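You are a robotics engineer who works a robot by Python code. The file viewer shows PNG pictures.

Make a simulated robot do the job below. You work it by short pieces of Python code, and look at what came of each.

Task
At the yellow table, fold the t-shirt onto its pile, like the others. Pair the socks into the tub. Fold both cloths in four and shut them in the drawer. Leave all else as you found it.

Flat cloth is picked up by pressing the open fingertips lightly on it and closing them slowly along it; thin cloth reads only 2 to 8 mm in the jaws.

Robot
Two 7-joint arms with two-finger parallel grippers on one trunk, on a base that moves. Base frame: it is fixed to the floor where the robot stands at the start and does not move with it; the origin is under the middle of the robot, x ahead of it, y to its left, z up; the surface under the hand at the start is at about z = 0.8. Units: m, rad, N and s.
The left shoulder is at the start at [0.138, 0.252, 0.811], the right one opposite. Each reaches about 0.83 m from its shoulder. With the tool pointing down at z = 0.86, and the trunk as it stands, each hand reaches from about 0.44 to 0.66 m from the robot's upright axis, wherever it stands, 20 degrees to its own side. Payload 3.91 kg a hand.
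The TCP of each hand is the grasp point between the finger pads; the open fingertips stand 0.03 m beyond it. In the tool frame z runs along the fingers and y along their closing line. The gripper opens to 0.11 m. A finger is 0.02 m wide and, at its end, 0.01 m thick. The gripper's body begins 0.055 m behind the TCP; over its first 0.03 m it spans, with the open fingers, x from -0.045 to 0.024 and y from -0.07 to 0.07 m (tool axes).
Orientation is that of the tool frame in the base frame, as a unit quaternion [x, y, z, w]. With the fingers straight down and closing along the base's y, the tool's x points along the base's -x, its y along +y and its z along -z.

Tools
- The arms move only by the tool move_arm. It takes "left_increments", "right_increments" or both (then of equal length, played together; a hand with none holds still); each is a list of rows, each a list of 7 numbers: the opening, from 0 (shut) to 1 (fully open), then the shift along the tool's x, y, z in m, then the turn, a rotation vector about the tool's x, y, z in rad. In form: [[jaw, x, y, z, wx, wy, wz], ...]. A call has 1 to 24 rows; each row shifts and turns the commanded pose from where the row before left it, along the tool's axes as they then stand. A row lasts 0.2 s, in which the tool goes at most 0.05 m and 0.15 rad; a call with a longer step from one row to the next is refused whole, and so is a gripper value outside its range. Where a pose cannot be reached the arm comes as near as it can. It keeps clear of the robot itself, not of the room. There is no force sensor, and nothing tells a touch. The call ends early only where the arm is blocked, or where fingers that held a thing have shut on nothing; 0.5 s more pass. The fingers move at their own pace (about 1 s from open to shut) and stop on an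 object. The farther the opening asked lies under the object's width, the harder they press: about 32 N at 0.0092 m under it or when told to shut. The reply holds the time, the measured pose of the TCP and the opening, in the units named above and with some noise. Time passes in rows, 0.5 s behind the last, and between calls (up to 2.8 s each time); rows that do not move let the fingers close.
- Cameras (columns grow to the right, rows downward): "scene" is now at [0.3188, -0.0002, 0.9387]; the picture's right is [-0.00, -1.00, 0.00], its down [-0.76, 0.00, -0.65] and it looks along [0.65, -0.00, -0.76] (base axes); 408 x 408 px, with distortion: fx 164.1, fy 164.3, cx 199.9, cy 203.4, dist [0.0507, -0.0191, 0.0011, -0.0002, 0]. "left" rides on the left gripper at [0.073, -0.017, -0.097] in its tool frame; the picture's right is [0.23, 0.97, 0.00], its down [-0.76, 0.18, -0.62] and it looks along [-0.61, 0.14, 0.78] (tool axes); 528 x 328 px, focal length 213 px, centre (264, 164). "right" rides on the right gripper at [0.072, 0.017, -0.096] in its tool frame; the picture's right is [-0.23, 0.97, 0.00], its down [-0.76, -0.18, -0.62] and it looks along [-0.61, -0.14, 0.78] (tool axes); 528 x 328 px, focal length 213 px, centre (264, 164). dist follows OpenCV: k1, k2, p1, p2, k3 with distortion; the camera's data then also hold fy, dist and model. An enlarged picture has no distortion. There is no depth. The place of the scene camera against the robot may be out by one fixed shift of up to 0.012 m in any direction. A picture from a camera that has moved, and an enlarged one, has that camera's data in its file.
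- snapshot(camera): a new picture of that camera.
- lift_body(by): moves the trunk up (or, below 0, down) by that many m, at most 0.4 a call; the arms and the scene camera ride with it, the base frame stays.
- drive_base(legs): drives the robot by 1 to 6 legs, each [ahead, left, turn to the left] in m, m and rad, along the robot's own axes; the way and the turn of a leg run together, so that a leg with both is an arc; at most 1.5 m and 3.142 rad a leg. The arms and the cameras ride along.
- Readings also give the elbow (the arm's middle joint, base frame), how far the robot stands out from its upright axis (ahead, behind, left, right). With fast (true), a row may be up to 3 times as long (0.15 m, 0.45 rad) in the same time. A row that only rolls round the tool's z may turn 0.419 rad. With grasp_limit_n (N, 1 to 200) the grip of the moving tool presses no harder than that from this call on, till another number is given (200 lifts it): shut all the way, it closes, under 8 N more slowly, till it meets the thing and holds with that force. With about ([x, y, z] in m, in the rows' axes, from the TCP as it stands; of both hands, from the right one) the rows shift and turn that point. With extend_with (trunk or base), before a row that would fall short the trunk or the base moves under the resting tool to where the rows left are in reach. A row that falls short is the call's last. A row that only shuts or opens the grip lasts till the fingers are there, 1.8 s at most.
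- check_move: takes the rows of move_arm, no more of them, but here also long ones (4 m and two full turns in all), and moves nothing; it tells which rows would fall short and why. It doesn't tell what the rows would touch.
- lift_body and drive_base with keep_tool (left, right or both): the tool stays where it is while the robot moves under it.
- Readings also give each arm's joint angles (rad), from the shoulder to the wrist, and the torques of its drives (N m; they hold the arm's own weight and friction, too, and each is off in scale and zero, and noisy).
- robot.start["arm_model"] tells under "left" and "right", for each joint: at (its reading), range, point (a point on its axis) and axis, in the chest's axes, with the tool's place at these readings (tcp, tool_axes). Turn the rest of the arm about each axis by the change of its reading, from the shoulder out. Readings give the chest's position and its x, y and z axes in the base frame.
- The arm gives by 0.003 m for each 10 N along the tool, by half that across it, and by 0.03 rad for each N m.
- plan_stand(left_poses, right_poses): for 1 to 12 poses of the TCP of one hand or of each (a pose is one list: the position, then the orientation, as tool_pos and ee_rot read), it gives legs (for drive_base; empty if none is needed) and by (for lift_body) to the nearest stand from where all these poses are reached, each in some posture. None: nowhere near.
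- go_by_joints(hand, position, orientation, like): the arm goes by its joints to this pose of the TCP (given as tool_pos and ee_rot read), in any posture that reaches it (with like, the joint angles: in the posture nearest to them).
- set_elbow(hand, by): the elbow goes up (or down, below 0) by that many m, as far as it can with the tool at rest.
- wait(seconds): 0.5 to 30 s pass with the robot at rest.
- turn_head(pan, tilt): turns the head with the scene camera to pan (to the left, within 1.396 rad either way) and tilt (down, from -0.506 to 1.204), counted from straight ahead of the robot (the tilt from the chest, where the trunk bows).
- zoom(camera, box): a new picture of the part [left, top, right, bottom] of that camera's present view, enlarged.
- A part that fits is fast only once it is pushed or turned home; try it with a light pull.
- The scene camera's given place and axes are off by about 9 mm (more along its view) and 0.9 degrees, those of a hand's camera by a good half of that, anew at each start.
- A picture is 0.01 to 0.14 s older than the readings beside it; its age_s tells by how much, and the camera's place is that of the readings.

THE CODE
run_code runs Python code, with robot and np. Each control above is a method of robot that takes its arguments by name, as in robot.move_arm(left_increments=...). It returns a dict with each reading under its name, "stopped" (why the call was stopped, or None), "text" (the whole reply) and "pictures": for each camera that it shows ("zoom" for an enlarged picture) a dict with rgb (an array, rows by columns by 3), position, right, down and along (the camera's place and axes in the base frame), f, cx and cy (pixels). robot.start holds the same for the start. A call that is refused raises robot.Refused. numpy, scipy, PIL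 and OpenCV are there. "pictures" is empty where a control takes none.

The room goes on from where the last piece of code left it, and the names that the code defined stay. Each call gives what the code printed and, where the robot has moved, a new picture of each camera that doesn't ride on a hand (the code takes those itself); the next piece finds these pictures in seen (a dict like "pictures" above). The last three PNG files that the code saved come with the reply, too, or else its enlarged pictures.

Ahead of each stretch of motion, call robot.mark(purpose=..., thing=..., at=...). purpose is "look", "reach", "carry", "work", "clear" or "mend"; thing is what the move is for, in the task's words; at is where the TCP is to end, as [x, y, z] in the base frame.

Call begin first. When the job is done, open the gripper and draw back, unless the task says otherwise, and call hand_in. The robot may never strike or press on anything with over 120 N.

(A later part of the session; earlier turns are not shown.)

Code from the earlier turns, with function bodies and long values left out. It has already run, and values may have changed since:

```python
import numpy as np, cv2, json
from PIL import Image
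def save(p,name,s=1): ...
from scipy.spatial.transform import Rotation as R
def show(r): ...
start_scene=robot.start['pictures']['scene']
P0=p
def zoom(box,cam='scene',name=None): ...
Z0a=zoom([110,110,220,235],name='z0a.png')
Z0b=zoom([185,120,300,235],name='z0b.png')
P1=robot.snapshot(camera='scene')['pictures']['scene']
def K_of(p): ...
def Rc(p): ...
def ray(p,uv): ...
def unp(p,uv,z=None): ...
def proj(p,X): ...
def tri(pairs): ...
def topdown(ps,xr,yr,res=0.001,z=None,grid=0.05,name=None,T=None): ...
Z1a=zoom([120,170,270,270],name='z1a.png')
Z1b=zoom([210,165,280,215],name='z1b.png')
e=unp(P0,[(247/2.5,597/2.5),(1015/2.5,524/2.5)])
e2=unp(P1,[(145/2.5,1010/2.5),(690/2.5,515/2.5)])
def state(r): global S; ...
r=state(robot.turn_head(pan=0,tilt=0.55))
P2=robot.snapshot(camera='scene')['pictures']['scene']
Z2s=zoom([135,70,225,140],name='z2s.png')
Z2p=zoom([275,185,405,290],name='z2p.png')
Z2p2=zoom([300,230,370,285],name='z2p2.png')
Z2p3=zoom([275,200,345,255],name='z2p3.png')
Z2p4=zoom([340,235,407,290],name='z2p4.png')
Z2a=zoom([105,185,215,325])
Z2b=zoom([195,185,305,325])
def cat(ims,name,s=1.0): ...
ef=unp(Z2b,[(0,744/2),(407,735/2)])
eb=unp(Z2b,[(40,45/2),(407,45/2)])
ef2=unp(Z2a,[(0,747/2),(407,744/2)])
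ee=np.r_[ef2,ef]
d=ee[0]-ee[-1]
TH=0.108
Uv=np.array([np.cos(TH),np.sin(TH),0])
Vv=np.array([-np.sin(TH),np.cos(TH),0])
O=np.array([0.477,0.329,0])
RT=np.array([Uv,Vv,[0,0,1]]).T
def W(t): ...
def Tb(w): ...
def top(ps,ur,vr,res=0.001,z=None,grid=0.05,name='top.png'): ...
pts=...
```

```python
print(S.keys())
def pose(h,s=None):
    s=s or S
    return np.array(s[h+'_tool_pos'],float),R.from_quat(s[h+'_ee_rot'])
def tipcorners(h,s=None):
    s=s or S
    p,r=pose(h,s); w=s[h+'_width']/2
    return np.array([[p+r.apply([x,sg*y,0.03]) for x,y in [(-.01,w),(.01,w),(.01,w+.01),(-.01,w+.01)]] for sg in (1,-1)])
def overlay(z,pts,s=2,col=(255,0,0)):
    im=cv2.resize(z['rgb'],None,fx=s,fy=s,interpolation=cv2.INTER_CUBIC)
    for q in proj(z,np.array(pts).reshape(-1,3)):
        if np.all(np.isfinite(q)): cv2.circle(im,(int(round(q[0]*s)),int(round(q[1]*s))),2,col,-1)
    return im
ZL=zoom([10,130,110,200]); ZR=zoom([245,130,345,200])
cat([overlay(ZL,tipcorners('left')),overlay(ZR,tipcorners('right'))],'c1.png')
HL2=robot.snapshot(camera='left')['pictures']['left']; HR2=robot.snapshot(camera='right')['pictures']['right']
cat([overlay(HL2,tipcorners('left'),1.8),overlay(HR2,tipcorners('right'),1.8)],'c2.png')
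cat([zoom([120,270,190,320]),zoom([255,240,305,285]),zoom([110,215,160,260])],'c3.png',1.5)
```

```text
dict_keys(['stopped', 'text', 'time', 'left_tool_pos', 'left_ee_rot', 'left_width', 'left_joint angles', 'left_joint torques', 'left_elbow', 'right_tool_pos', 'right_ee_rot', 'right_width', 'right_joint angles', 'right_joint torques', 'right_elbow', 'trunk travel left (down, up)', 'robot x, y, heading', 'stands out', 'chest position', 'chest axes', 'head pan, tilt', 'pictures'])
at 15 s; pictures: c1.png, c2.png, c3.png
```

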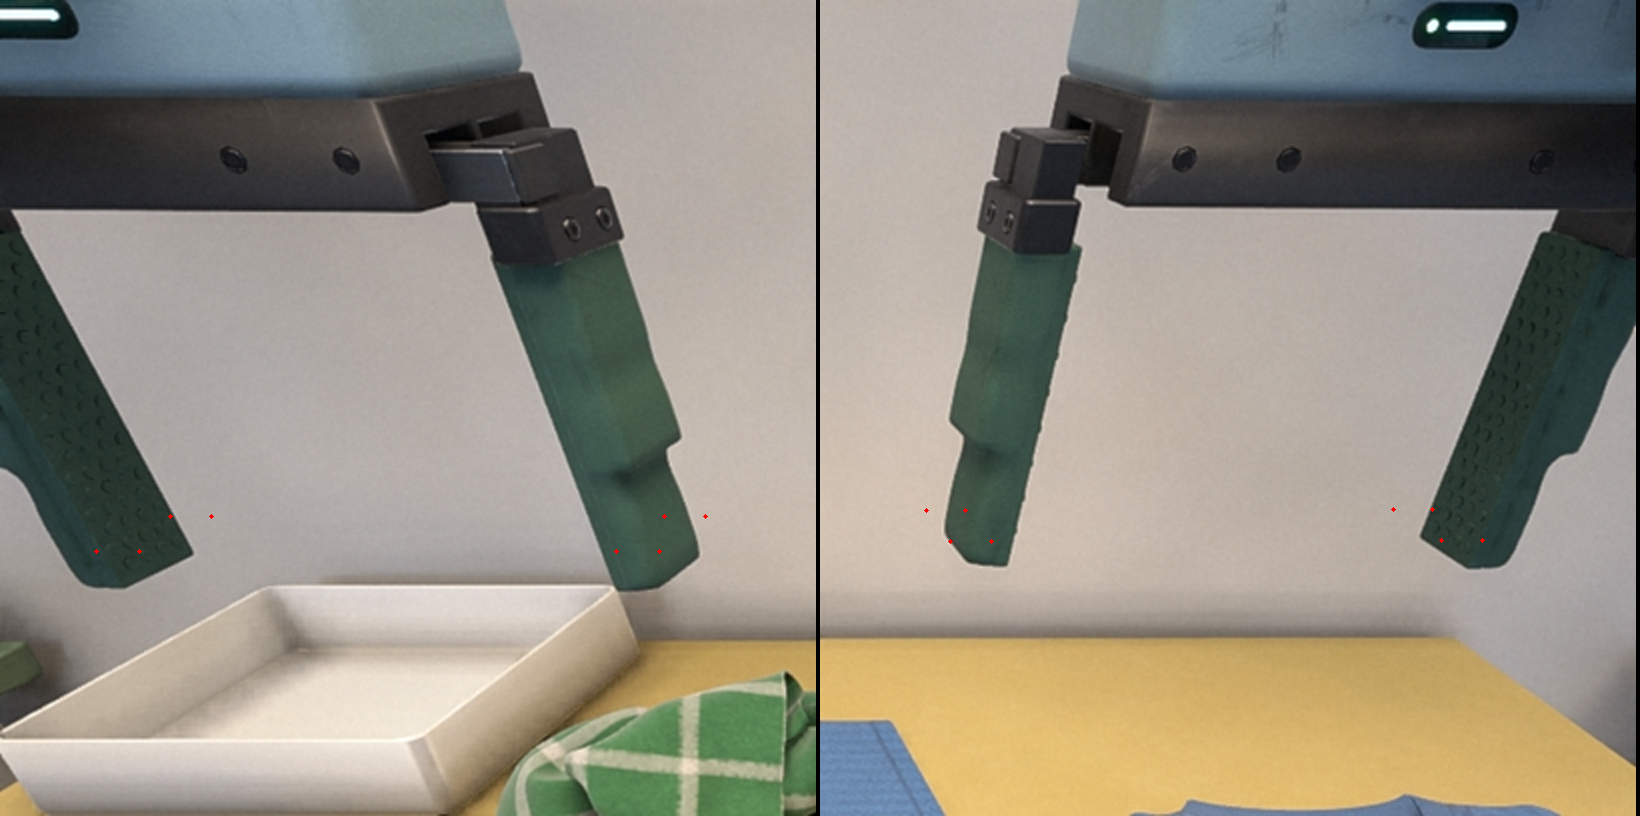

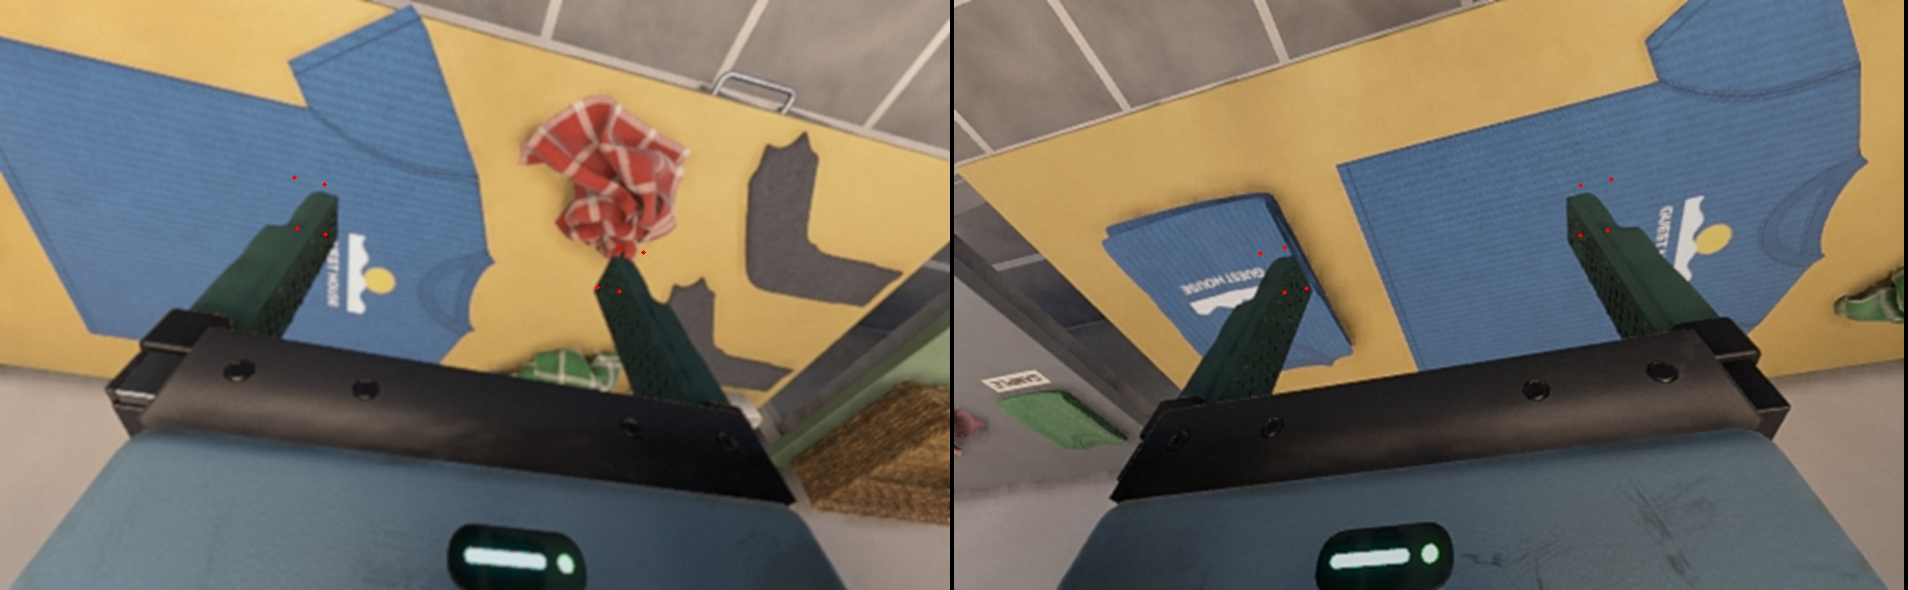

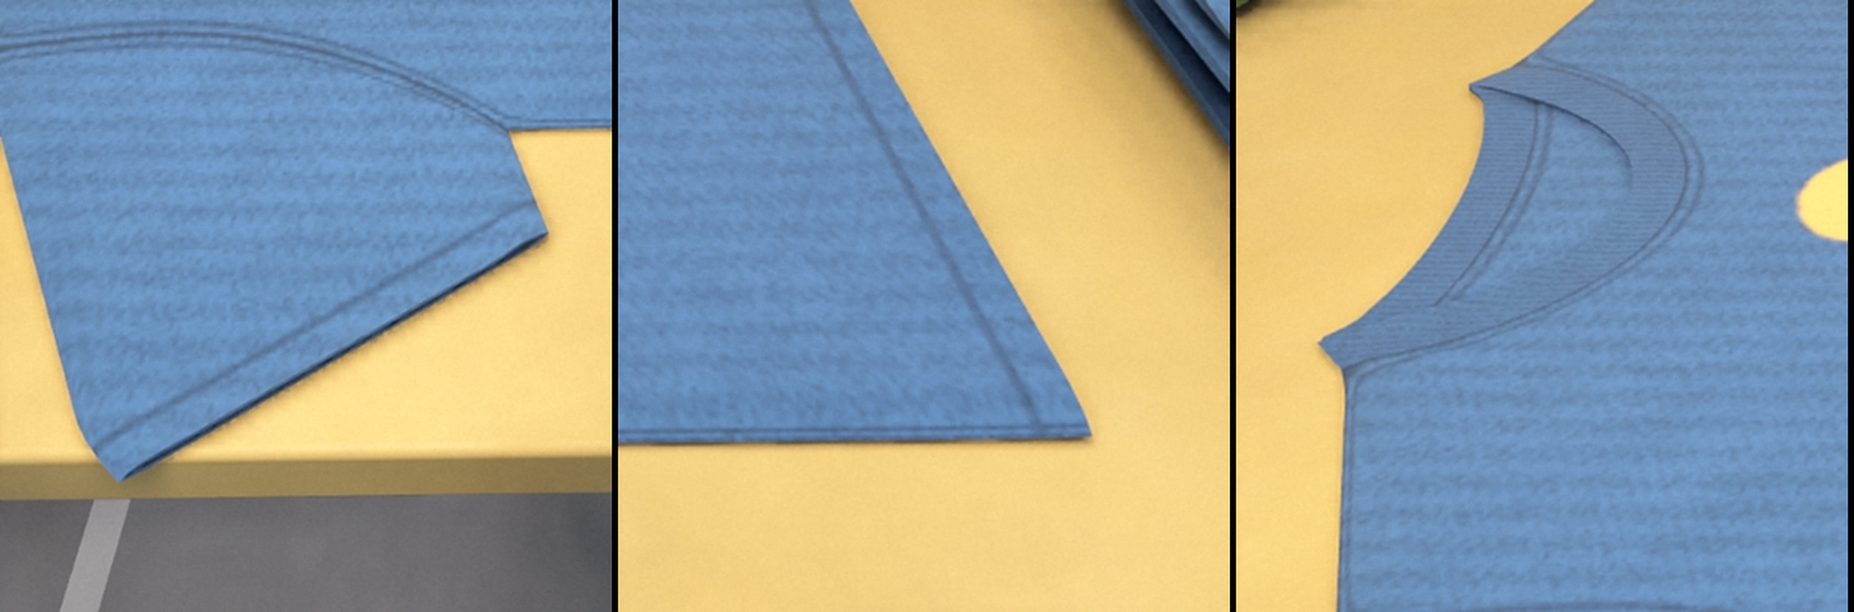

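```python
a=zoom([0,180,120,270],'right'); cat([a],'c1.png',2)
HLa=zoom([130,0,310,200],'left'); HLb=zoom([0,60,160,200],'left'); HLc=zoom([380,30,528,230],'left')
HRa=zoom([360,0,528,160],'right'); HRb=zoom([70,70,240,215],'right')
cat([HLa,HLb,HLc],'c2.png',1.2); cat([HRa,HRb],'c3.png',1.5)
print([x['rgb'].shape for x in (HLa,HLb,HLc,HRa,HRb)])
```

```text
[(328, 528, 3), (328, 528, 3), (328, 528, 3), (328, 528, 3), (328, 528, 3)]
at 15 s; pictures: c1.png, c2.png, c3.png
```

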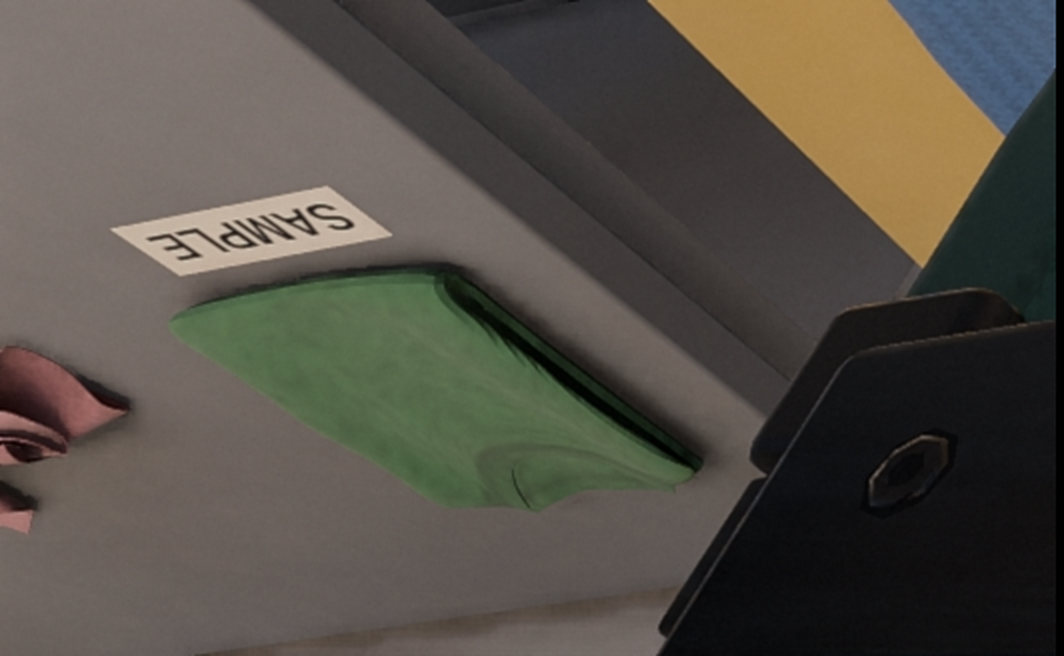

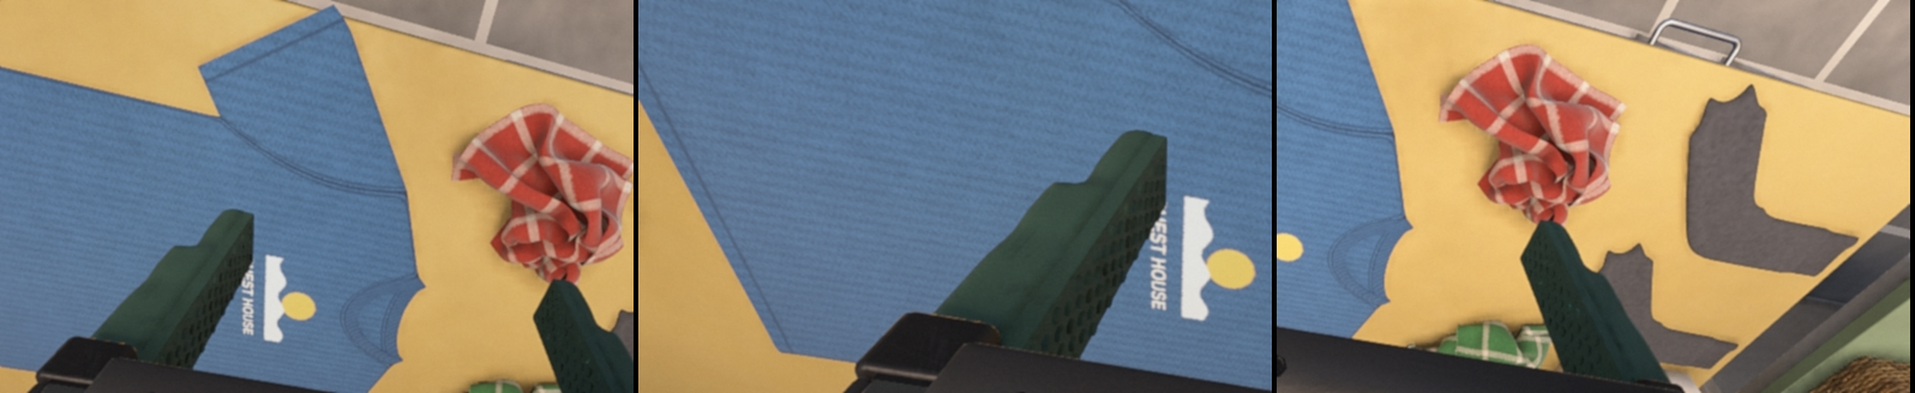

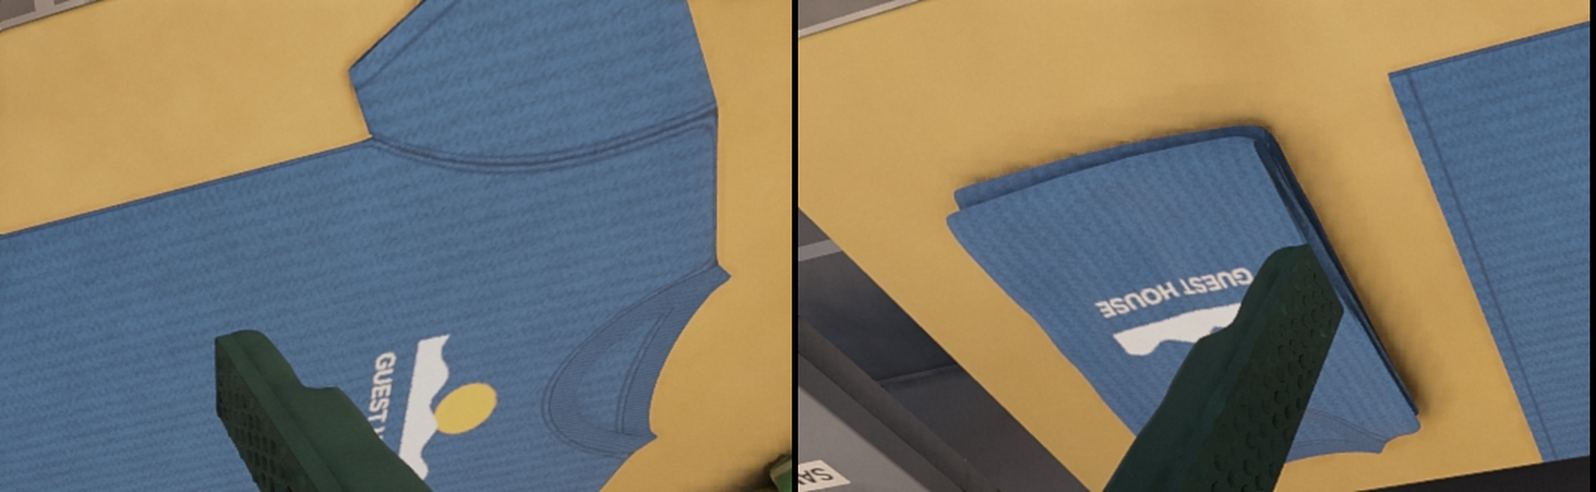

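```python
from scipy.optimize import least_squares
def fix(p,c,b=None):
    q=dict(p); M=Rc(p).T
    q['position']=p['position']+M@c[:3]
    M=M@R.from_rotvec(c[3:6]).as_matrix()
    if b is not None:
        Rz=R.from_rotvec([0,0,b[2]]).as_matrix(); q['position']=Rz@q['position']+[b[0],b[1],0]; M=Rz@M
    q['right'],q['down'],q['along']=M.T
    return q
A=lambda x,y,s=1,o=0:np.array([(x-o)/s,y/s])
cams={'Z2a':(Z2a,'s',1),'Z2b':(Z2b,'s',1),'Z2p':(Z2p,'s',1),'HLa':(HLa,'l',1),'HLb':(HLb,'l',1),'HLc':(HLc,'l',1),'HRa':(HRa,'r',1),'HRb':(HRb,'r',1),'Z1a':(Z1a,'s',0),'Z1b':(Z1b,'s',0),'Z0a':(Z0a,'s',0),'Z0b':(Z0b,'s',0),'st':(start_scene,'s',0),'ZL':(ZL,'s',1),'ZR':(ZR,'s',1)}
obs={
'n_low':(0.003,{'Z2a':A(541,595,2),'HLa':A(199,67,1.2),'HRa':A(349,70,1.5),'Z1a':A(281,248)}),
'n_pit':(0.003,{'Z2a':A(516,524,2),'HLa':A(219,117,1.2),'HRa':A(372,137,1.5),'Z1a':A(258,244)}),
'n_col':(0.003,{'Z2a':A(154,327,2),'HLa':A(426,287,1.2),'HRa':A(732,277,1.5),'Z1a':A(81,272),'Z0b':A(280,174)}),
'f_col':(0.003,{'Z2a':A(226,205,2),'HLa':A(403,360,1.2),'HRa':A(658,437,1.5),'Z1a':A(40,237),'Z0b':A(243,110)}),
'sun':(0.003,{'Z2a':A(412,258,2),'HLa':A(298,306,1.2),'HRa':A(465,408,1.5),'Z1a':A(135,216),'Z0b':A(381,132)}),
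'n_hem':(0.003,{'Z2b':A(1487,517,2,824),'HRb':A(1388,73,1.5,798),'Z1a':A(356,174),'Z1b':A(240,316)}),
'f_hem':(0.003,{'Z2b':A(1254,105,2,824),'HLb':A(779,351,1.2,638.4),'Z1a':A(220,126)}),
'n_sh':(0.003,{'Z2a':A(163,475,2),'HLa':A(407,193,1.2),'HRa':A(717,106,1.5)}),
'toe':(0.003,{'st':A(408,311,2),'Z0a':A(317,376),'HLc':A(1752,86,1.2,1276.8)}),
'toe2':(0.003,{'st':A(447,291,2),'Z0a':A(349,354),'HLc':A(1709,99,1.2,1276.8)}),
'cuff':(0.003,{'st':A(50,235,2),'Z0a':A(45,293),'HLc':A(1860,239,1.2,1276.8)}),
'toeb':(0.003,{'st':A(378,198,2),'Z0a':A(295,230),'HLc':A(1640,243,1.2,1276.8)}),
'p1':(None,{'Z2p':A(1435,519,1.8,741.6),'HRb':A(947,218,1.5,798)}),
'p2':(None,{'Z2p':A(787,235,1.8,741.6),'HRb':A(1420,429,1.5,798)}),
'p3':(None,{'Z2p':A(828,223,1.8,741.6),'HRb':A(1383,453,1.5,798)}),
'p4':(None,{'Z2p':A(1006,388,1.8,741.6),'HRb':A(1251,268,1.5,798)}),
'p5':(None,{'Z2p':A(1182,370,1.8,741.6),'HRb':A(1113,334,1.5,798)}),
}
tl=tipcorners('left');tr=tipcorners('right')
fixed=[('ZL',tl[0,1],A(122,587,2)),('ZL',tl[0,0],A(192,552,2)),('ZL',tl[1,1],A(618,589,2)),('ZL',tl[1,3],A(700,553,2)),('ZR',tr[0,1],A(1007,566,2,820)),('ZR',tr[1,0],A(1421,537,2,820)),('ZR',tr[1,1],A(1468,567,2,820))]
names=list(obs)
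X0=np.array([unp(cams[list(obs[n][1])[0]][0],list(obs[n][1].values())[0],0.803 if obs[n][0] else 0.83) for n in names])
def res(x,verbose=False):
    C={'s':x[0:6],'l':x[6:12],'r':x[12:18]}; zt=x[18]; b0=x[19:22]; hl=x[22:25]; hr=x[25:28]; X=x[28:].reshape(-1,3)
    out=[]
    F={k:fix(p,C[c],b0 if s==0 else None) for k,(p,c,s) in cams.items()}
    for n,Xi in zip(names,X):
        h,o=obs[n]
        if h is not None: out.append([(Xi[2]-zt-h)/0.0015])
        for k,uv in o.items():
            e=proj(F[k],Xi)-uv; sg=np.hypot(0.8,F[k]['f']*0.001); out.append(e/sg)
            if verbose: print(n,k,e.round(1),end='; ')
    for k,Xi,uv in fixed:
        e=proj(F[k],Xi+(hl if k=='ZL' else hr))-uv; out.append(e/2)
        if verbose: print(k,e.round(1),end='; ')
    out+= [x[0:3]/0.007,x[3:6]/0.01,x[6:9]/0.004,x[9:12]/0.007,x[12:15]/0.004,x[15:18]/0.007,[(zt-0.8)/0.01],b0/[0.02,0.02,0.02],hl/0.0025,hr/0.0025]
    return np.concatenate(out)
sol=least_squares(res,np.r_[np.zeros(18),0.8,np.zeros(9),X0.ravel()],loss='soft_l1',x_scale=0.01)
x=sol.x; res(x,True); print(); print(x[:6],x[6:12],x[12:18],'zt',x[18],'b0',x[19:22],x[22:28],sep='\n')
print('sd zt',np.sqrt(np.linalg.inv(sol.jac.T@sol.jac)[18,18]))
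for n,Xi in zip(names,x[28:].reshape(-1,3)): print(n,Tb(Xi))
```

```text
n_low Z2a [-0.  -0.3]; n_low HLa [-0.2  0.1]; n_low HRa [-0.1 -0.2]; n_low Z1a [-0.1  0.9]; n_pit Z2a [-0.4  0.2]; n_pit HLa [ 0.  -0.3]; n_pit HRa [-0.5 -0.1]; n_pit Z1a [-1.4 -0.6]; n_col Z2a [-0.  -0.2]; n_col HLa [-0.2  0.3]; n_col HRa [-0.1 -0.4]; n_col Z1a [-0.1  1. ]; n_col Z0b [ 0.3 -1. ]; f_col Z2a [-0.1 -0.5]; f_col HLa [-0.3  1. ]; f_col HRa [ 0.1 -0.1]; f_col Z1a [-0.2  1. ]; f_col Z0b [0.7 0.4]; sun Z2a [1.  0.3]; sun HLa [0.5 0.5]; sun HRa [0.2 0.1]; sun Z1a [0.6 0.9]; sun Z0b [-0.  -0.1]; n_hem Z2b [-0.1 -0.2]; n_hem HRb [0.1 0.1]; n_hem Z1a [0.6 0.4]; n_hem Z1b [ 0.3 -0.3]; f_hem Z2b [0.8 0.2]; f_hem HLb [ 0.2 -0.3]; f_hem Z1a [-1.5 -0.2]; n_sh Z2a [-0.2  0.1]; n_sh HLa [-0.5 -0.8]; n_sh HRa [0.4 0.7]; toe st [-1.1  0.3]; toe Z0a [ 1.  -1.3]; toe HLc [ 0.2 -0.4]; toe2 st [0.8 0.4]; toe2 Z0a [-0.1 -0.7]; toe2 HLc [0.7 0.2]; cuff st [-0.3  0.2]; cuff Z0a [-0.2 -0.2]; cuff HLc [-0.9 -0.6]; toeb st [-0.1  0.4]; toeb Z0a [0.4 0.2]; toeb HLc [0.2 0.7]; p1 Z2p [-0.2  0.1]; p1 HRb [-0.2  0. ]; p2 Z2p [-0.3 -0.2]; p2 HRb [-0.3 -0.1]; p3 Z2p [-0.6 -0.2]; p3 HRb [-0.6 -0.2]; p4 Z2p [1.  0.1]; p4 HRb [1.  0.1]; p5 Z2p [-0.2  0. ]; p5 HRb [-0.2 -0. ]; ZL [-0.3  0. ]; ZL [ 1.6 -0.8]; ZL [-3.8  0.2]; ZL [ 0.6 -0.1]; ZR [2.  0.4]; ZR [-2.  -0.8]; ZR [-0.4  0.4]; 
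[-0.0035 -0.0045  0.0051  0.0072  0.0077 -0.0032]
[-0.0014 -0.0017 -0.0074  0.0124 -0.0004 -0.0043]
[-0.0011 -0.0004 -0.0144  0.0042 -0.0006  0.0039]
zt
0.7982497492221793
b0
[ 0.0003 -0.0005 -0.0009]
[-0.0008 -0.0014 -0.0033 -0.002  -0.0015  0.0017]
sd zt 0.0030064905541562098
n_low [ 0.0891 -0.9819  0.8015]
n_pit [ 0.1343 -0.963   0.8016]
n_col [ 0.3065 -0.6754  0.8009]
f_col [ 0.46   -0.6759  0.801 ]
sun [ 0.3834 -0.8562  0.8017]
n_hem [ 0.1361 -1.376   0.8009]
f_hem [ 0.6269 -1.3774  0.8018]
n_sh [ 0.1727 -0.7356  0.8006]
toe [ 0.0235 -0.3377  0.8009]
toe2 [ 0.0483 -0.375   0.8002]
cuff [ 0.1744 -0.0245  0.8024]
toeb [ 0.2565 -0.334   0.8015]
p1 [ 0.1507 -1.7458  0.8294]
p2 [ 0.46   -1.4713  0.8325]
p3 [ 0.493  -1.5265  0.8232]
p4 [ 0.2332 -1.5146  0.8631]
p5 [ 0.2824 -1.6885  0.833 ]
at 15 s; pictures: none, as the robot has not moved
```

```python
CAL={'scene':x[0:6].copy(),'left':x[6:12].copy(),'right':x[12:18].copy()}
TZ=0.799
def snap(c='scene'): return fix(robot.snapshot(camera=c)['pictures'][c],CAL[c])
def zm(box,c='scene'): return fix(zoom(box,c),CAL[c])
fs=lambda p:fix(p,CAL['scene'])
ee=np.r_[unp(fs(Z2a),[(0,747/2),(407,744/2)]),unp(fs(Z2b),[(0,744/2),(407,735/2)]),unp(fs(P0),[(247/2.5,597/2.5)]),unp(fs(Z0a),[(405,378)])]
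print(Tb(ee)); print(Tb(unp(fs(Z2b),[(40,45/2),(407,45/2)])))
O=W([0.012,-0.006,0]); O[2]=0
top([fs(P2),fs(Z2p),fs(Z2a),fs(Z2b)],(-0.05,0.8),(-1.85,-0.45),res=0.001)
AM=robot.start['arm_model']
def chest(s=None):
    s=s or S
    return np.array(s['chest position']),np.array(s['chest axes']).T
def rod(a,t):
    K=np.array([[0,-a[2],a[1]],[a[2],0,-a[0]],[-a[1],a[0],0]]); return np.eye(3)+np.sin(t)*K+(1-np.cos(t))*K@K
MD={h:dict(at=np.array(AM[h]['at']),rng=np.array(AM[h]['range']),pt=np.array(AM[h]['point']),ax=np.array([np.array(a)/np.linalg.norm(a) for a in AM[h]['axis']]),tcp=np.array(AM[h]['tcp']),R=R.from_matrix(np.array(AM[h]['tool_axes']).T).as_matrix()) for h in AM}
def fk(h,q,ch):
    m=MD[h]; M=ch[1].copy(); t=ch[0].copy(); P=[];Ax=[]
    for i in range(7):
        P.append(M@m['pt'][i]+t); Ax.append(M@m['ax'][i])
        Ri=rod(m['ax'][i],q[i]-m['at'][i]); t=t+M@(m['pt'][i]-Ri@m['pt'][i]); M=M@Ri
    return M@m['tcp']+t,M@m['R'],np.array(P),np.array(Ax)
for h in MD:
    p_,M_,P_,_=fk(h,S[h+'_joint angles'],chest()); print(p_,S[h+'_tool_pos'],R.from_matrix(M_).as_quat()); print(Tb(P_))
print(np.linalg.norm(np.diff(P_,axis=0),axis=1), np.linalg.norm(P_[5]-p_))
```

```text
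[[ 0.0129 -0.7193  0.799 ]
 [ 0.0098 -1.124   0.799 ]
 [ 0.0114 -0.9804  0.799 ]
 [ 0.011  -1.3913  0.799 ]
 [ 0.0081 -0.0025  0.799 ]
 [ 0.0104 -0.429   0.799 ]]
[[ 0.7697 -1.0085  0.799 ]
 [ 0.7684 -1.8718  0.799 ]]
[ 0.6176 -0.4227  1.2182] [0.6175, -0.4224, 1.2182] [-0.048   0.9988 -0.0006  0.0038]
[[-0.4216 -0.8444  1.1381]
 [-0.421  -0.7744  1.1381]
 [-0.3515 -0.7122  1.1737]
 [-0.1739 -0.5904  1.2675]
 [-0.0923 -0.6275  1.3179]
 [ 0.0453 -0.7561  1.4082]
 [ 0.0457 -0.7562  1.3532]]
[ 0.6801 -0.8826  1.2123] [0.6803, -0.8824, 1.2133] [-0.0484  0.9988 -0.0034 -0.0034]
[[-0.425  -1.2084  1.1381]
 [-0.4256 -1.2784  1.1381]
 [-0.3446 -1.3244  1.174 ]
 [-0.1448 -1.4056  1.267 ]
 [-0.0658 -1.3607  1.315 ]
 [ 0.0607 -1.2192  1.4023]
 [ 0.0603 -1.2196  1.3473]]
[0.07   0.0998 0.2348 0.1028 0.2089 0.055 ] 0.19000589527100611
at 15 s; pictures: top.png
```

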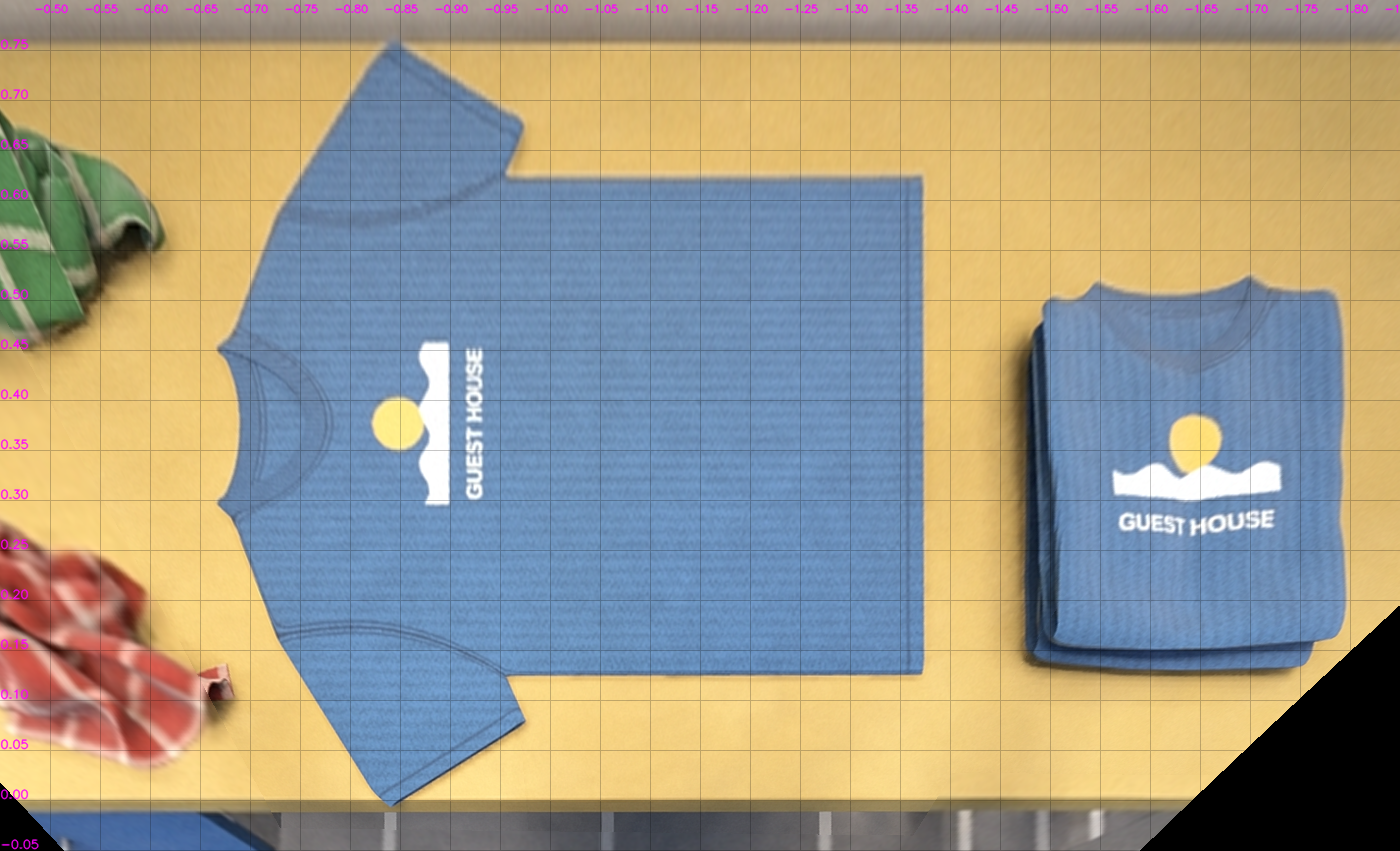

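```python
robot.mark(purpose="look", thing="the t-shirt and the room before the table", at=list(S['right_tool_pos']))
r=state(robot.turn_head(pan=0,tilt=1.15)); print(r['head pan, tilt'])
P3=snap(); save(P3,'scene.png',2.5)
cat([zm([100,230,300,408])],'c1.png',2)
def Rt(yaw=0,tilt=0,roll=0):
    # tool orientation in table axes: yaw about up, tilt = fingers lean forward (about the closing line), roll = lean about tool x
    return R.from_matrix(RT)*R.from_rotvec([0,0,yaw])*R.from_quat([0,1,0,0])*R.from_rotvec([0,-tilt,0])*R.from_rotvec([roll,0,0])
print(Rt(0,0.3).apply([0,0,1])@RT)
def pl(t,r): return [float(a) for a in list(W(t))+list(r.as_quat())]
for u in (0.24,0.45,0.55,0.62):
    q=robot.plan_stand(left_poses=[pl([u,-0.72,0.83],Rt(-np.pi/2))],right_poses=[pl([u,-1.35,0.83],Rt(np.pi/2))]); print(u,q['text'])
```

```text
[0.0, 1.15]
[ 0.2955 -0.     -0.9553]
0.24 legs: [[0.15, 0.0, 0.0]]
by: -0.1
0.45 legs: [[0.375, 0.0, 0.0]]
by: 0.0
0.55 legs: [[0.45, 0.0, 0.0]]
by: 0.0
0.62 legs: None
by: None
at 16 s; pictures: scene, scene.png, c1.png
```

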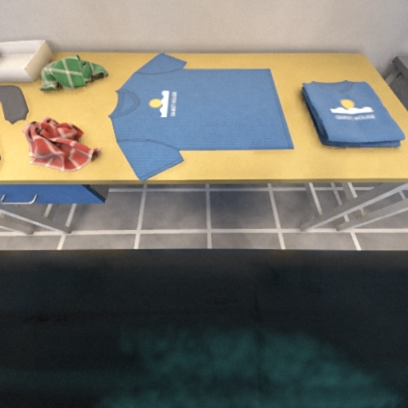

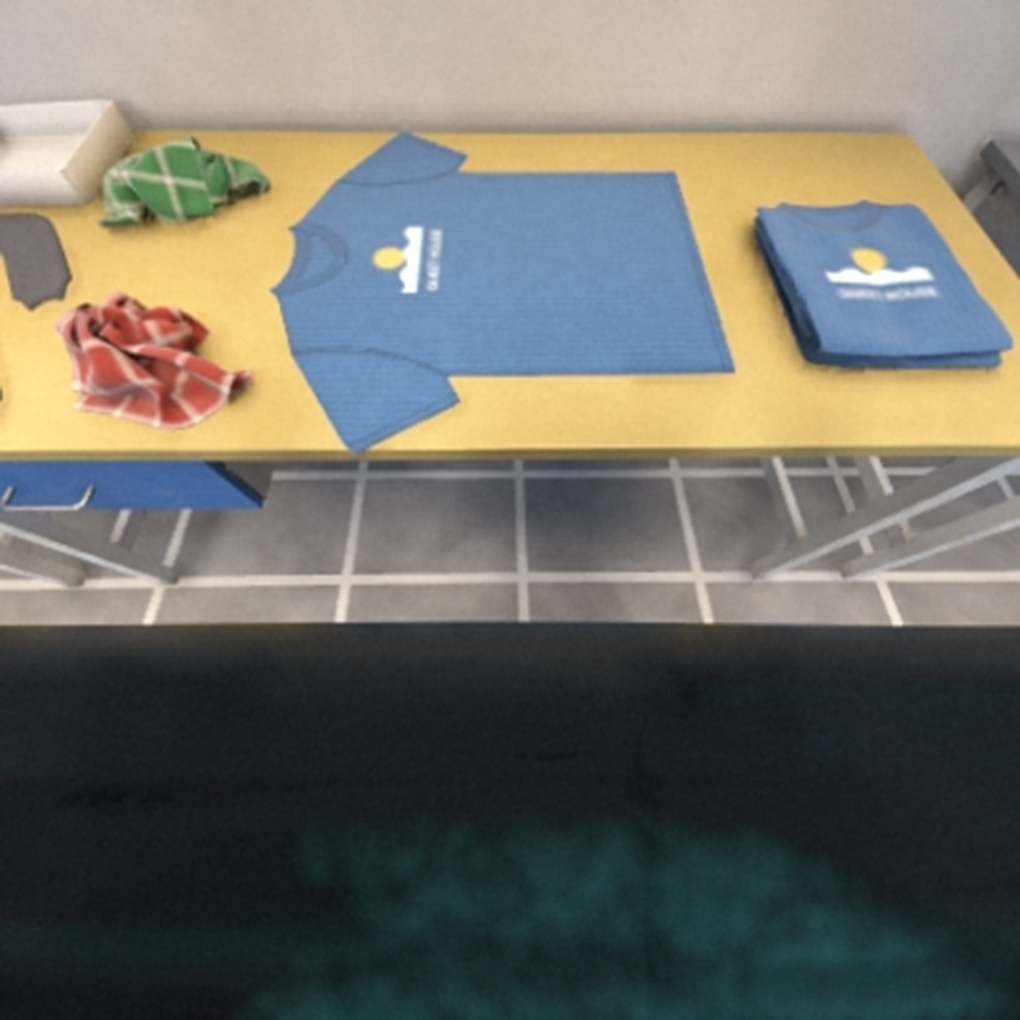

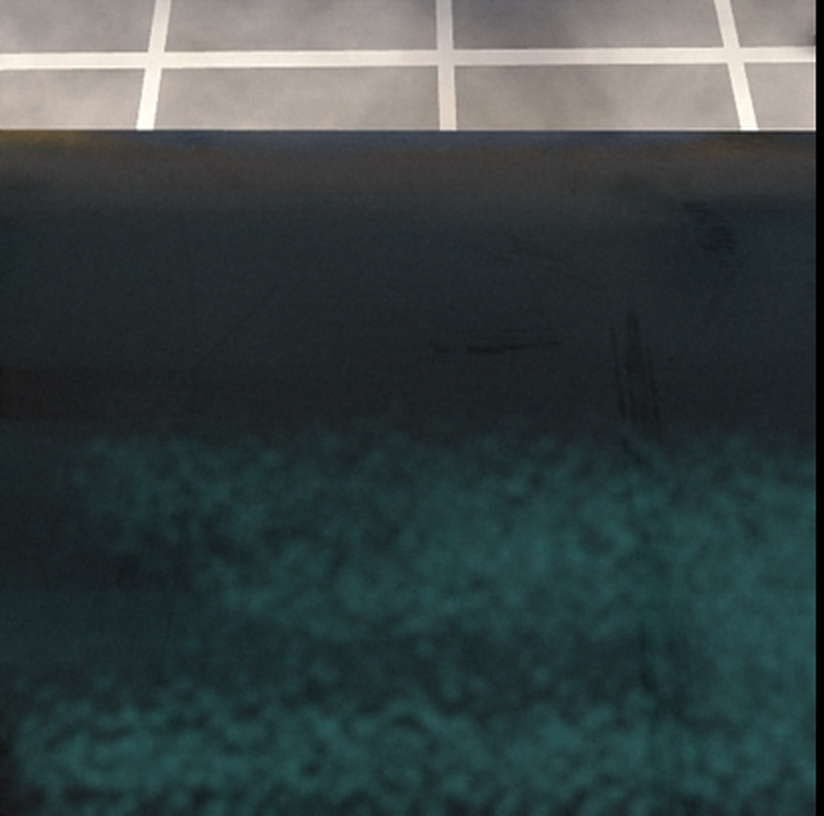

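```python
def chest_at(u,v,hd=0,lift=0.32):
    f=lift/0.32; x=0.1255+(0.0465-0.1255)*f; z=0.825+0.322*f; pt=0.80+(0.465-0.80)*f
    Rz=RT@R.from_rotvec([0,0,hd]).as_matrix()
    return W([u,v,0])+Rz@[x,0,z], Rz@R.from_rotvec([0,pt,0]).as_matrix()
def ik(h,p,Rm,q,ch,it=60,ns=0.05):
    m=MD[h]; q=np.array(q,float); lo,hi=m['rng'].T; mid=(lo+hi)/2; hw=(hi-lo)/2
    for k in range(it):
        t,M,P,Ax=fk(h,q,ch)
        e=np.r_[p-t,0.3*R.from_matrix(Rm@M.T).as_rotvec()]
        J=np.r_[np.cross(Ax,t-P).T,0.3*Ax.T]
        g=-((q-mid)/hw)**5*ns*(k<it-8)
        w=np.ones(7)
        for _ in range(3):
            Jw=J*w; Ji=Jw.T@np.linalg.inv(Jw@Jw.T+2e-4*np.eye(6))
            dq=Ji@e+w*(np.eye(7)-Ji@Jw)@g
            bad=((q+dq>hi)&(q>hi-1e-3))|((q+dq<lo)&(q<lo+1e-3))
            if not (bad&(w>0)).any(): break
            w[bad]=0
        n=np.abs(dq).max()
        if n>0.3: dq*=0.3/n
        q=np.clip(q+dq,lo,hi)
        if ns==0 and np.linalg.norm(e)<1e-4: break
    t,M,P,Ax=fk(h,q,ch)
    return q,np.linalg.norm(p-t),np.linalg.norm(R.from_matrix(Rm@M.T).as_rotvec()),P
def interp(keys,ds=0.04,da=0.12):
    out=[]
    for (p0,r0),(p1,r1) in zip(keys[:-1],keys[1:]):
        p0=np.array(p0,float);p1=np.array(p1,float)
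        rv=(r0.inv()*r1).as_rotvec(); n=max(1,int(np.ceil(max(np.linalg.norm(p1-p0)/ds,np.linalg.norm(rv)/da))))
        out+=[(p0+(p1-p0)*i/n,r0*R.from_rotvec(rv*i/n),i==n) for i in range(1,n+1)]
    return out
def simpath(h,keys,ch,q0=None,verbose=True):
    q=np.array(S[h+'_joint angles'] if q0 is None else q0)
    t,M,_,_=fk(h,q,ch); keys=[(Tb(t),R.from_matrix(M))]+list(keys); worst=0; wa=0
    for p,r,k in interp(keys):
        q,ep,ea,P=ik(h,W(p),r.as_matrix(),q,ch,it=16); worst=max(worst,ep); wa=max(wa,ea)
        if k and verbose: print(h[0],p.round(2),'err %.3f %.2f (max %.3f %.2f)'%(ep,ea,worst,wa),'q',q.round(2),'elb',Tb(P[3]).round(2)); worst=0; wa=0
    return q
def Ru(yaw,lean=0,tilt=0):
    # lean: whole tool turned about table's v so that fingers point away from the robot
    return R.from_rotvec(-Vv*lean)*Rt(yaw,tilt)
H=np.pi/2
for ru in (-0.19,):
  ch=chest_at(ru,-1.04)
  for sg in (1,-1):
    print('E2',ru,sg)
    for h,v,y in (('left',-0.72,-H*sg),('right',-1.35,H*sg)):
        simpath(h,[([0.508,v,0.9],Ru(y)),([0.508,v,0.83],Ru(y)),([0.5,v,1.1],Ru(y,0.5)),([0.6,v,1.34],Ru(y,0.9)),([0.35,v,1.06],Ru(y,0.7)),([0.12,v,0.85],Ru(y,0.6))],ch)
```

```text
E2 -0.19 1
l [ 0.51 -0.72  0.9 ] err 0.000 0.00 (max 0.000 0.00) q [ 1.96  0.3  -1.58  0.4   1.57 -1.49 -1.47] elb [ 0.2  -0.72  1.11]
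l [ 0.51 -0.72  0.83] err 0.004 0.01 (max 0.004 0.01) q [ 1.85  0.21 -1.53  0.21  1.53 -1.38 -1.56] elb [ 0.2  -0.75  1.08]
l [ 0.5  -0.72  1.1 ] err 0.000 0.00 (max 0.000 0.00) q [ 2.18  0.72 -1.41  1.25  1.34 -1.42 -1.04] elb [ 0.14 -0.59  1.18]
l [ 0.6  -0.72  1.34] err 0.022 0.01 (max 0.022 0.01) q [ 2.53  0.12 -1.24  0.03  1.27 -1.17 -1.66] elb [ 0.16 -0.78  1.3 ]
l [ 0.35 -0.72  1.06] err 0.199 0.42 (max 0.199 0.42) q [ 2.27  0.21 -1.09  0.03  1.19 -1.55 -1.77] elb [ 0.19 -0.75  1.23]
l [ 0.12 -0.72  0.85] err 0.335 0.70 (max 0.335 0.70) q [ 1.48  0.6  -0.59  0.03  1.48 -1.42 -2.57] elb [ 0.13 -0.61  1.01]
r [ 0.51 -1.35  0.9 ] err 0.000 0.00 (max 0.000 0.00) q [ 1.96  0.3  -1.57  0.43  1.56 -1.49 -1.44] elb [ 0.2  -1.36  1.11]
r [ 0.51 -1.35  0.83] err 0.003 0.01 (max 0.003 0.01) q [ 1.85  0.18 -1.53  0.19  1.53 -1.38 -1.56] elb [ 0.2  -1.32  1.08]
r [ 0.5  -1.35  1.1 ] err 0.000 0.00 (max 0.000 0.00) q [ 2.18  0.7  -1.41  1.26  1.33 -1.42 -1.02] elb [ 0.14 -1.48  1.18]
r [ 0.6  -1.35  1.34] err 0.019 0.01 (max 0.019 0.01) q [ 2.52  0.13 -1.25  0.1   1.26 -1.18 -1.61] elb [ 0.17 -1.31  1.3 ]
r [ 0.35 -1.35  1.06] err 0.200 0.42 (max 0.200 0.42) q [ 2.27  0.18 -1.12  0.03  1.21 -1.55 -1.74] elb [ 0.19 -1.32  1.23]
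r [ 0.12 -1.35  0.85] err 0.339 0.71 (max 0.339 0.71) q [ 1.51  0.55 -0.67  0.03  1.47 -1.4  -2.49] elb [ 0.14 -1.45  1.01]
E2 -0.19 -1
l [ 0.51 -0.72  0.9 ] err 0.000 0.00 (max 0.000 0.00) q [ 1.97  0.3  -1.61  0.41  1.6  -1.49  1.68] elb [ 0.2  -0.72  1.11]
l [ 0.51 -0.72  0.83] err 0.004 0.01 (max 0.004 0.01) q [ 1.85  0.2  -1.56  0.21  1.56 -1.38  1.57] elb [ 0.2  -0.75  1.08]
l [ 0.5  -0.72  1.1 ] err 0.000 0.00 (max 0.000 0.00) q [ 2.18  0.72 -1.41  1.25  1.34 -1.42  2.1 ] elb [ 0.14 -0.59  1.18]
l [ 0.6  -0.72  1.34] err 0.021 0.01 (max 0.021 0.01) q [ 2.53  0.12 -1.23  0.03  1.26 -1.17  1.48] elb [ 0.16 -0.78  1.3 ]
l [ 0.35 -0.72  1.06] err 0.199 0.42 (max 0.199 0.42) q [ 2.27  0.21 -1.09  0.03  1.18 -1.55  1.37] elb [ 0.19 -0.75  1.23]
l [ 0.12 -0.72  0.85] err 0.335 0.70 (max 0.335 0.70) q [ 1.48  0.6  -0.58  0.03  1.47 -1.42  0.57] elb [ 0.13 -0.61  1.01]
r [ 0.51 -1.35  0.9 ] err 0.000 0.00 (max 0.000 0.00) q [ 1.97  0.3  -1.61  0.43  1.6  -1.49  1.7 ] elb [ 0.2  -1.36  1.11]
r [ 0.51 -1.35  0.83] err 0.003 0.01 (max 0.003 0.01) q [ 1.85  0.18 -1.56  0.19  1.55 -1.38  1.58] elb [ 0.2  -1.32  1.08]
r [ 0.5  -1.35  1.1 ] err 0.000 0.00 (max 0.000 0.00) q [ 2.18  0.7  -1.41  1.26  1.34 -1.42  2.12] elb [ 0.14 -1.48  1.18]
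r [ 0.6  -1.35  1.34] err 0.019 0.01 (max 0.019 0.01) q [ 2.52  0.14 -1.24  0.12  1.25 -1.18  1.54] elb [ 0.17 -1.31  1.3 ]
r [ 0.35 -1.35  1.06] err 0.200 0.42 (max 0.200 0.42) q [ 2.27  0.18 -1.12  0.03  1.2  -1.55  1.4 ] elb [ 0.19 -1.32  1.23]
r [ 0.12 -1.35  0.85] err 0.339 0.71 (max 0.339 0.71) q [ 1.51  0.55 -0.66  0.03  1.47 -1.4   0.66] elb [ 0.14 -1.45  1.01]
at 16 s; pictures: none, as the robot has not moved
```

```python
def tcp(tip,r):  # fingertip point (table axes) -> TCP (table axes)
    return np.array(tip,float)-0.03*(r.apply([0,0,1])@RT)
def K(u,v,h,r): return (tcp([u,v,TZ+h],r),r)
Q={}
for h,v,y in (('left',-0.728,-H),('right',-1.355,H)):
    ch=chest_at(-0.38,-1.04)
    q=simpath(h,[K(0.238,v,0.06,Ru(y)),K(0.238,v,0,Ru(y)),K(0.2,v,0.2,Ru(y,0.2)),K(0.08,v,0.42,Ru(y,0.6)),K(-0.03,v,0.5,Ru(y,0.8)),K(-0.03,v,0.44,Ru(y,0.7))],ch)
    ch=chest_at(-0.2,-1.04)
    q=simpath(h,[K(0.15,v,0.36,Ru(y,0.4)),K(0.3,v,0.18,Ru(y,0.1)),K(0.47,v,0.005,Ru(y,0))],ch,q)
    print()
```

```text
l [ 0.24 -0.73  0.89] err 0.000 0.00 (max 0.000 0.00) q [ 1.96  0.69 -1.63  1.21  1.55 -1.45 -1.04] elb [-0.04 -0.6   1.12]
l [ 0.24 -0.73  0.83] err 0.000 0.00 (max 0.000 0.00) q [ 1.85  0.66 -1.62  1.15  1.5  -1.36 -1.06] elb [-0.04 -0.61  1.08]
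l [ 0.19 -0.73  1.03] err 0.000 0.00 (max 0.000 0.00) q [ 2.14  0.9  -1.48  1.63  1.51 -1.58 -0.84] elb [-0.09 -0.55  1.16]
l [ 0.06 -0.73  1.24] err 0.000 0.00 (max 0.000 0.00) q [ 2.51  1.11 -1.22  2.06  1.64 -1.81 -0.62] elb [-0.17 -0.5   1.23]
l [-0.05 -0.73  1.32] err 0.000 0.00 (max 0.000 0.00) q [ 2.72  1.15 -0.99  2.2   1.83 -1.98 -0.48] elb [-0.2  -0.49  1.25]
l [-0.05 -0.73  1.26] err 0.000 0.00 (max 0.000 0.00) q [ 2.6   1.23 -0.99  2.32  1.86 -1.93 -0.44] elb [-0.21 -0.48  1.22]
l [ 0.14 -0.73  1.19] err 0.000 0.00 (max 0.000 0.00) q [ 2.45  1.26 -1.09  2.34  1.93 -1.91 -0.43] elb [-0.02 -0.48  1.2 ]
l [ 0.3  -0.73  1.01] err 0.000 0.00 (max 0.000 0.00) q [ 2.09  1.04 -1.46  1.9   1.57 -1.65 -0.71] elb [ 0.06 -0.52  1.15]
l [ 0.47 -0.73  0.83] err 0.000 0.00 (max 0.000 0.00) q [ 1.84  0.45 -1.53  0.73  1.49 -1.4  -1.28] elb [ 0.17 -0.67  1.08]

r [ 0.24 -1.36  0.89] err 0.000 0.00 (max 0.000 0.00) q [ 1.96  0.69 -1.63  1.21  1.55 -1.45 -1.05] elb [-0.04 -1.48  1.12]
r [ 0.24 -1.36  0.83] err 0.000 0.00 (max 0.000 0.00) q [ 1.85  0.66 -1.62  1.15  1.5  -1.36 -1.07] elb [-0.04 -1.47  1.08]
r [ 0.19 -1.36  1.03] err 0.000 0.00 (max 0.000 0.00) q [ 2.13  0.91 -1.48  1.63  1.51 -1.58 -0.85] elb [-0.09 -1.54  1.16]
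r [ 0.06 -1.36  1.24] err 0.000 0.00 (max 0.000 0.00) q [ 2.51  1.11 -1.22  2.05  1.64 -1.81 -0.63] elb [-0.17 -1.58  1.23]
r [-0.05 -1.36  1.32] err 0.000 0.00 (max 0.000 0.00) q [ 2.71  1.16 -0.98  2.2   1.82 -1.98 -0.49] elb [-0.2  -1.59  1.25]
r [-0.05 -1.36  1.26] err 0.000 0.00 (max 0.000 0.00) q [ 2.6   1.24 -0.99  2.32  1.85 -1.93 -0.45] elb [-0.21 -1.6   1.22]
r [ 0.14 -1.36  1.19] err 0.000 0.00 (max 0.000 0.00) q [ 2.44  1.27 -1.09  2.34  1.93 -1.91 -0.44] elb [-0.03 -1.6   1.2 ]
r [ 0.3  -1.36  1.01] err 0.000 0.00 (max 0.000 0.00) q [ 2.09  1.05 -1.45  1.9   1.57 -1.65 -0.72] elb [ 0.06 -1.56  1.15]
r [ 0.47 -1.36  0.83] err 0.000 0.00 (max 0.000 0.00) q [ 1.84  0.45 -1.53  0.73  1.49 -1.41 -1.29] elb [ 0.17 -1.41  1.08]
at 16 s; pictures: none, as the robot has not moved
```

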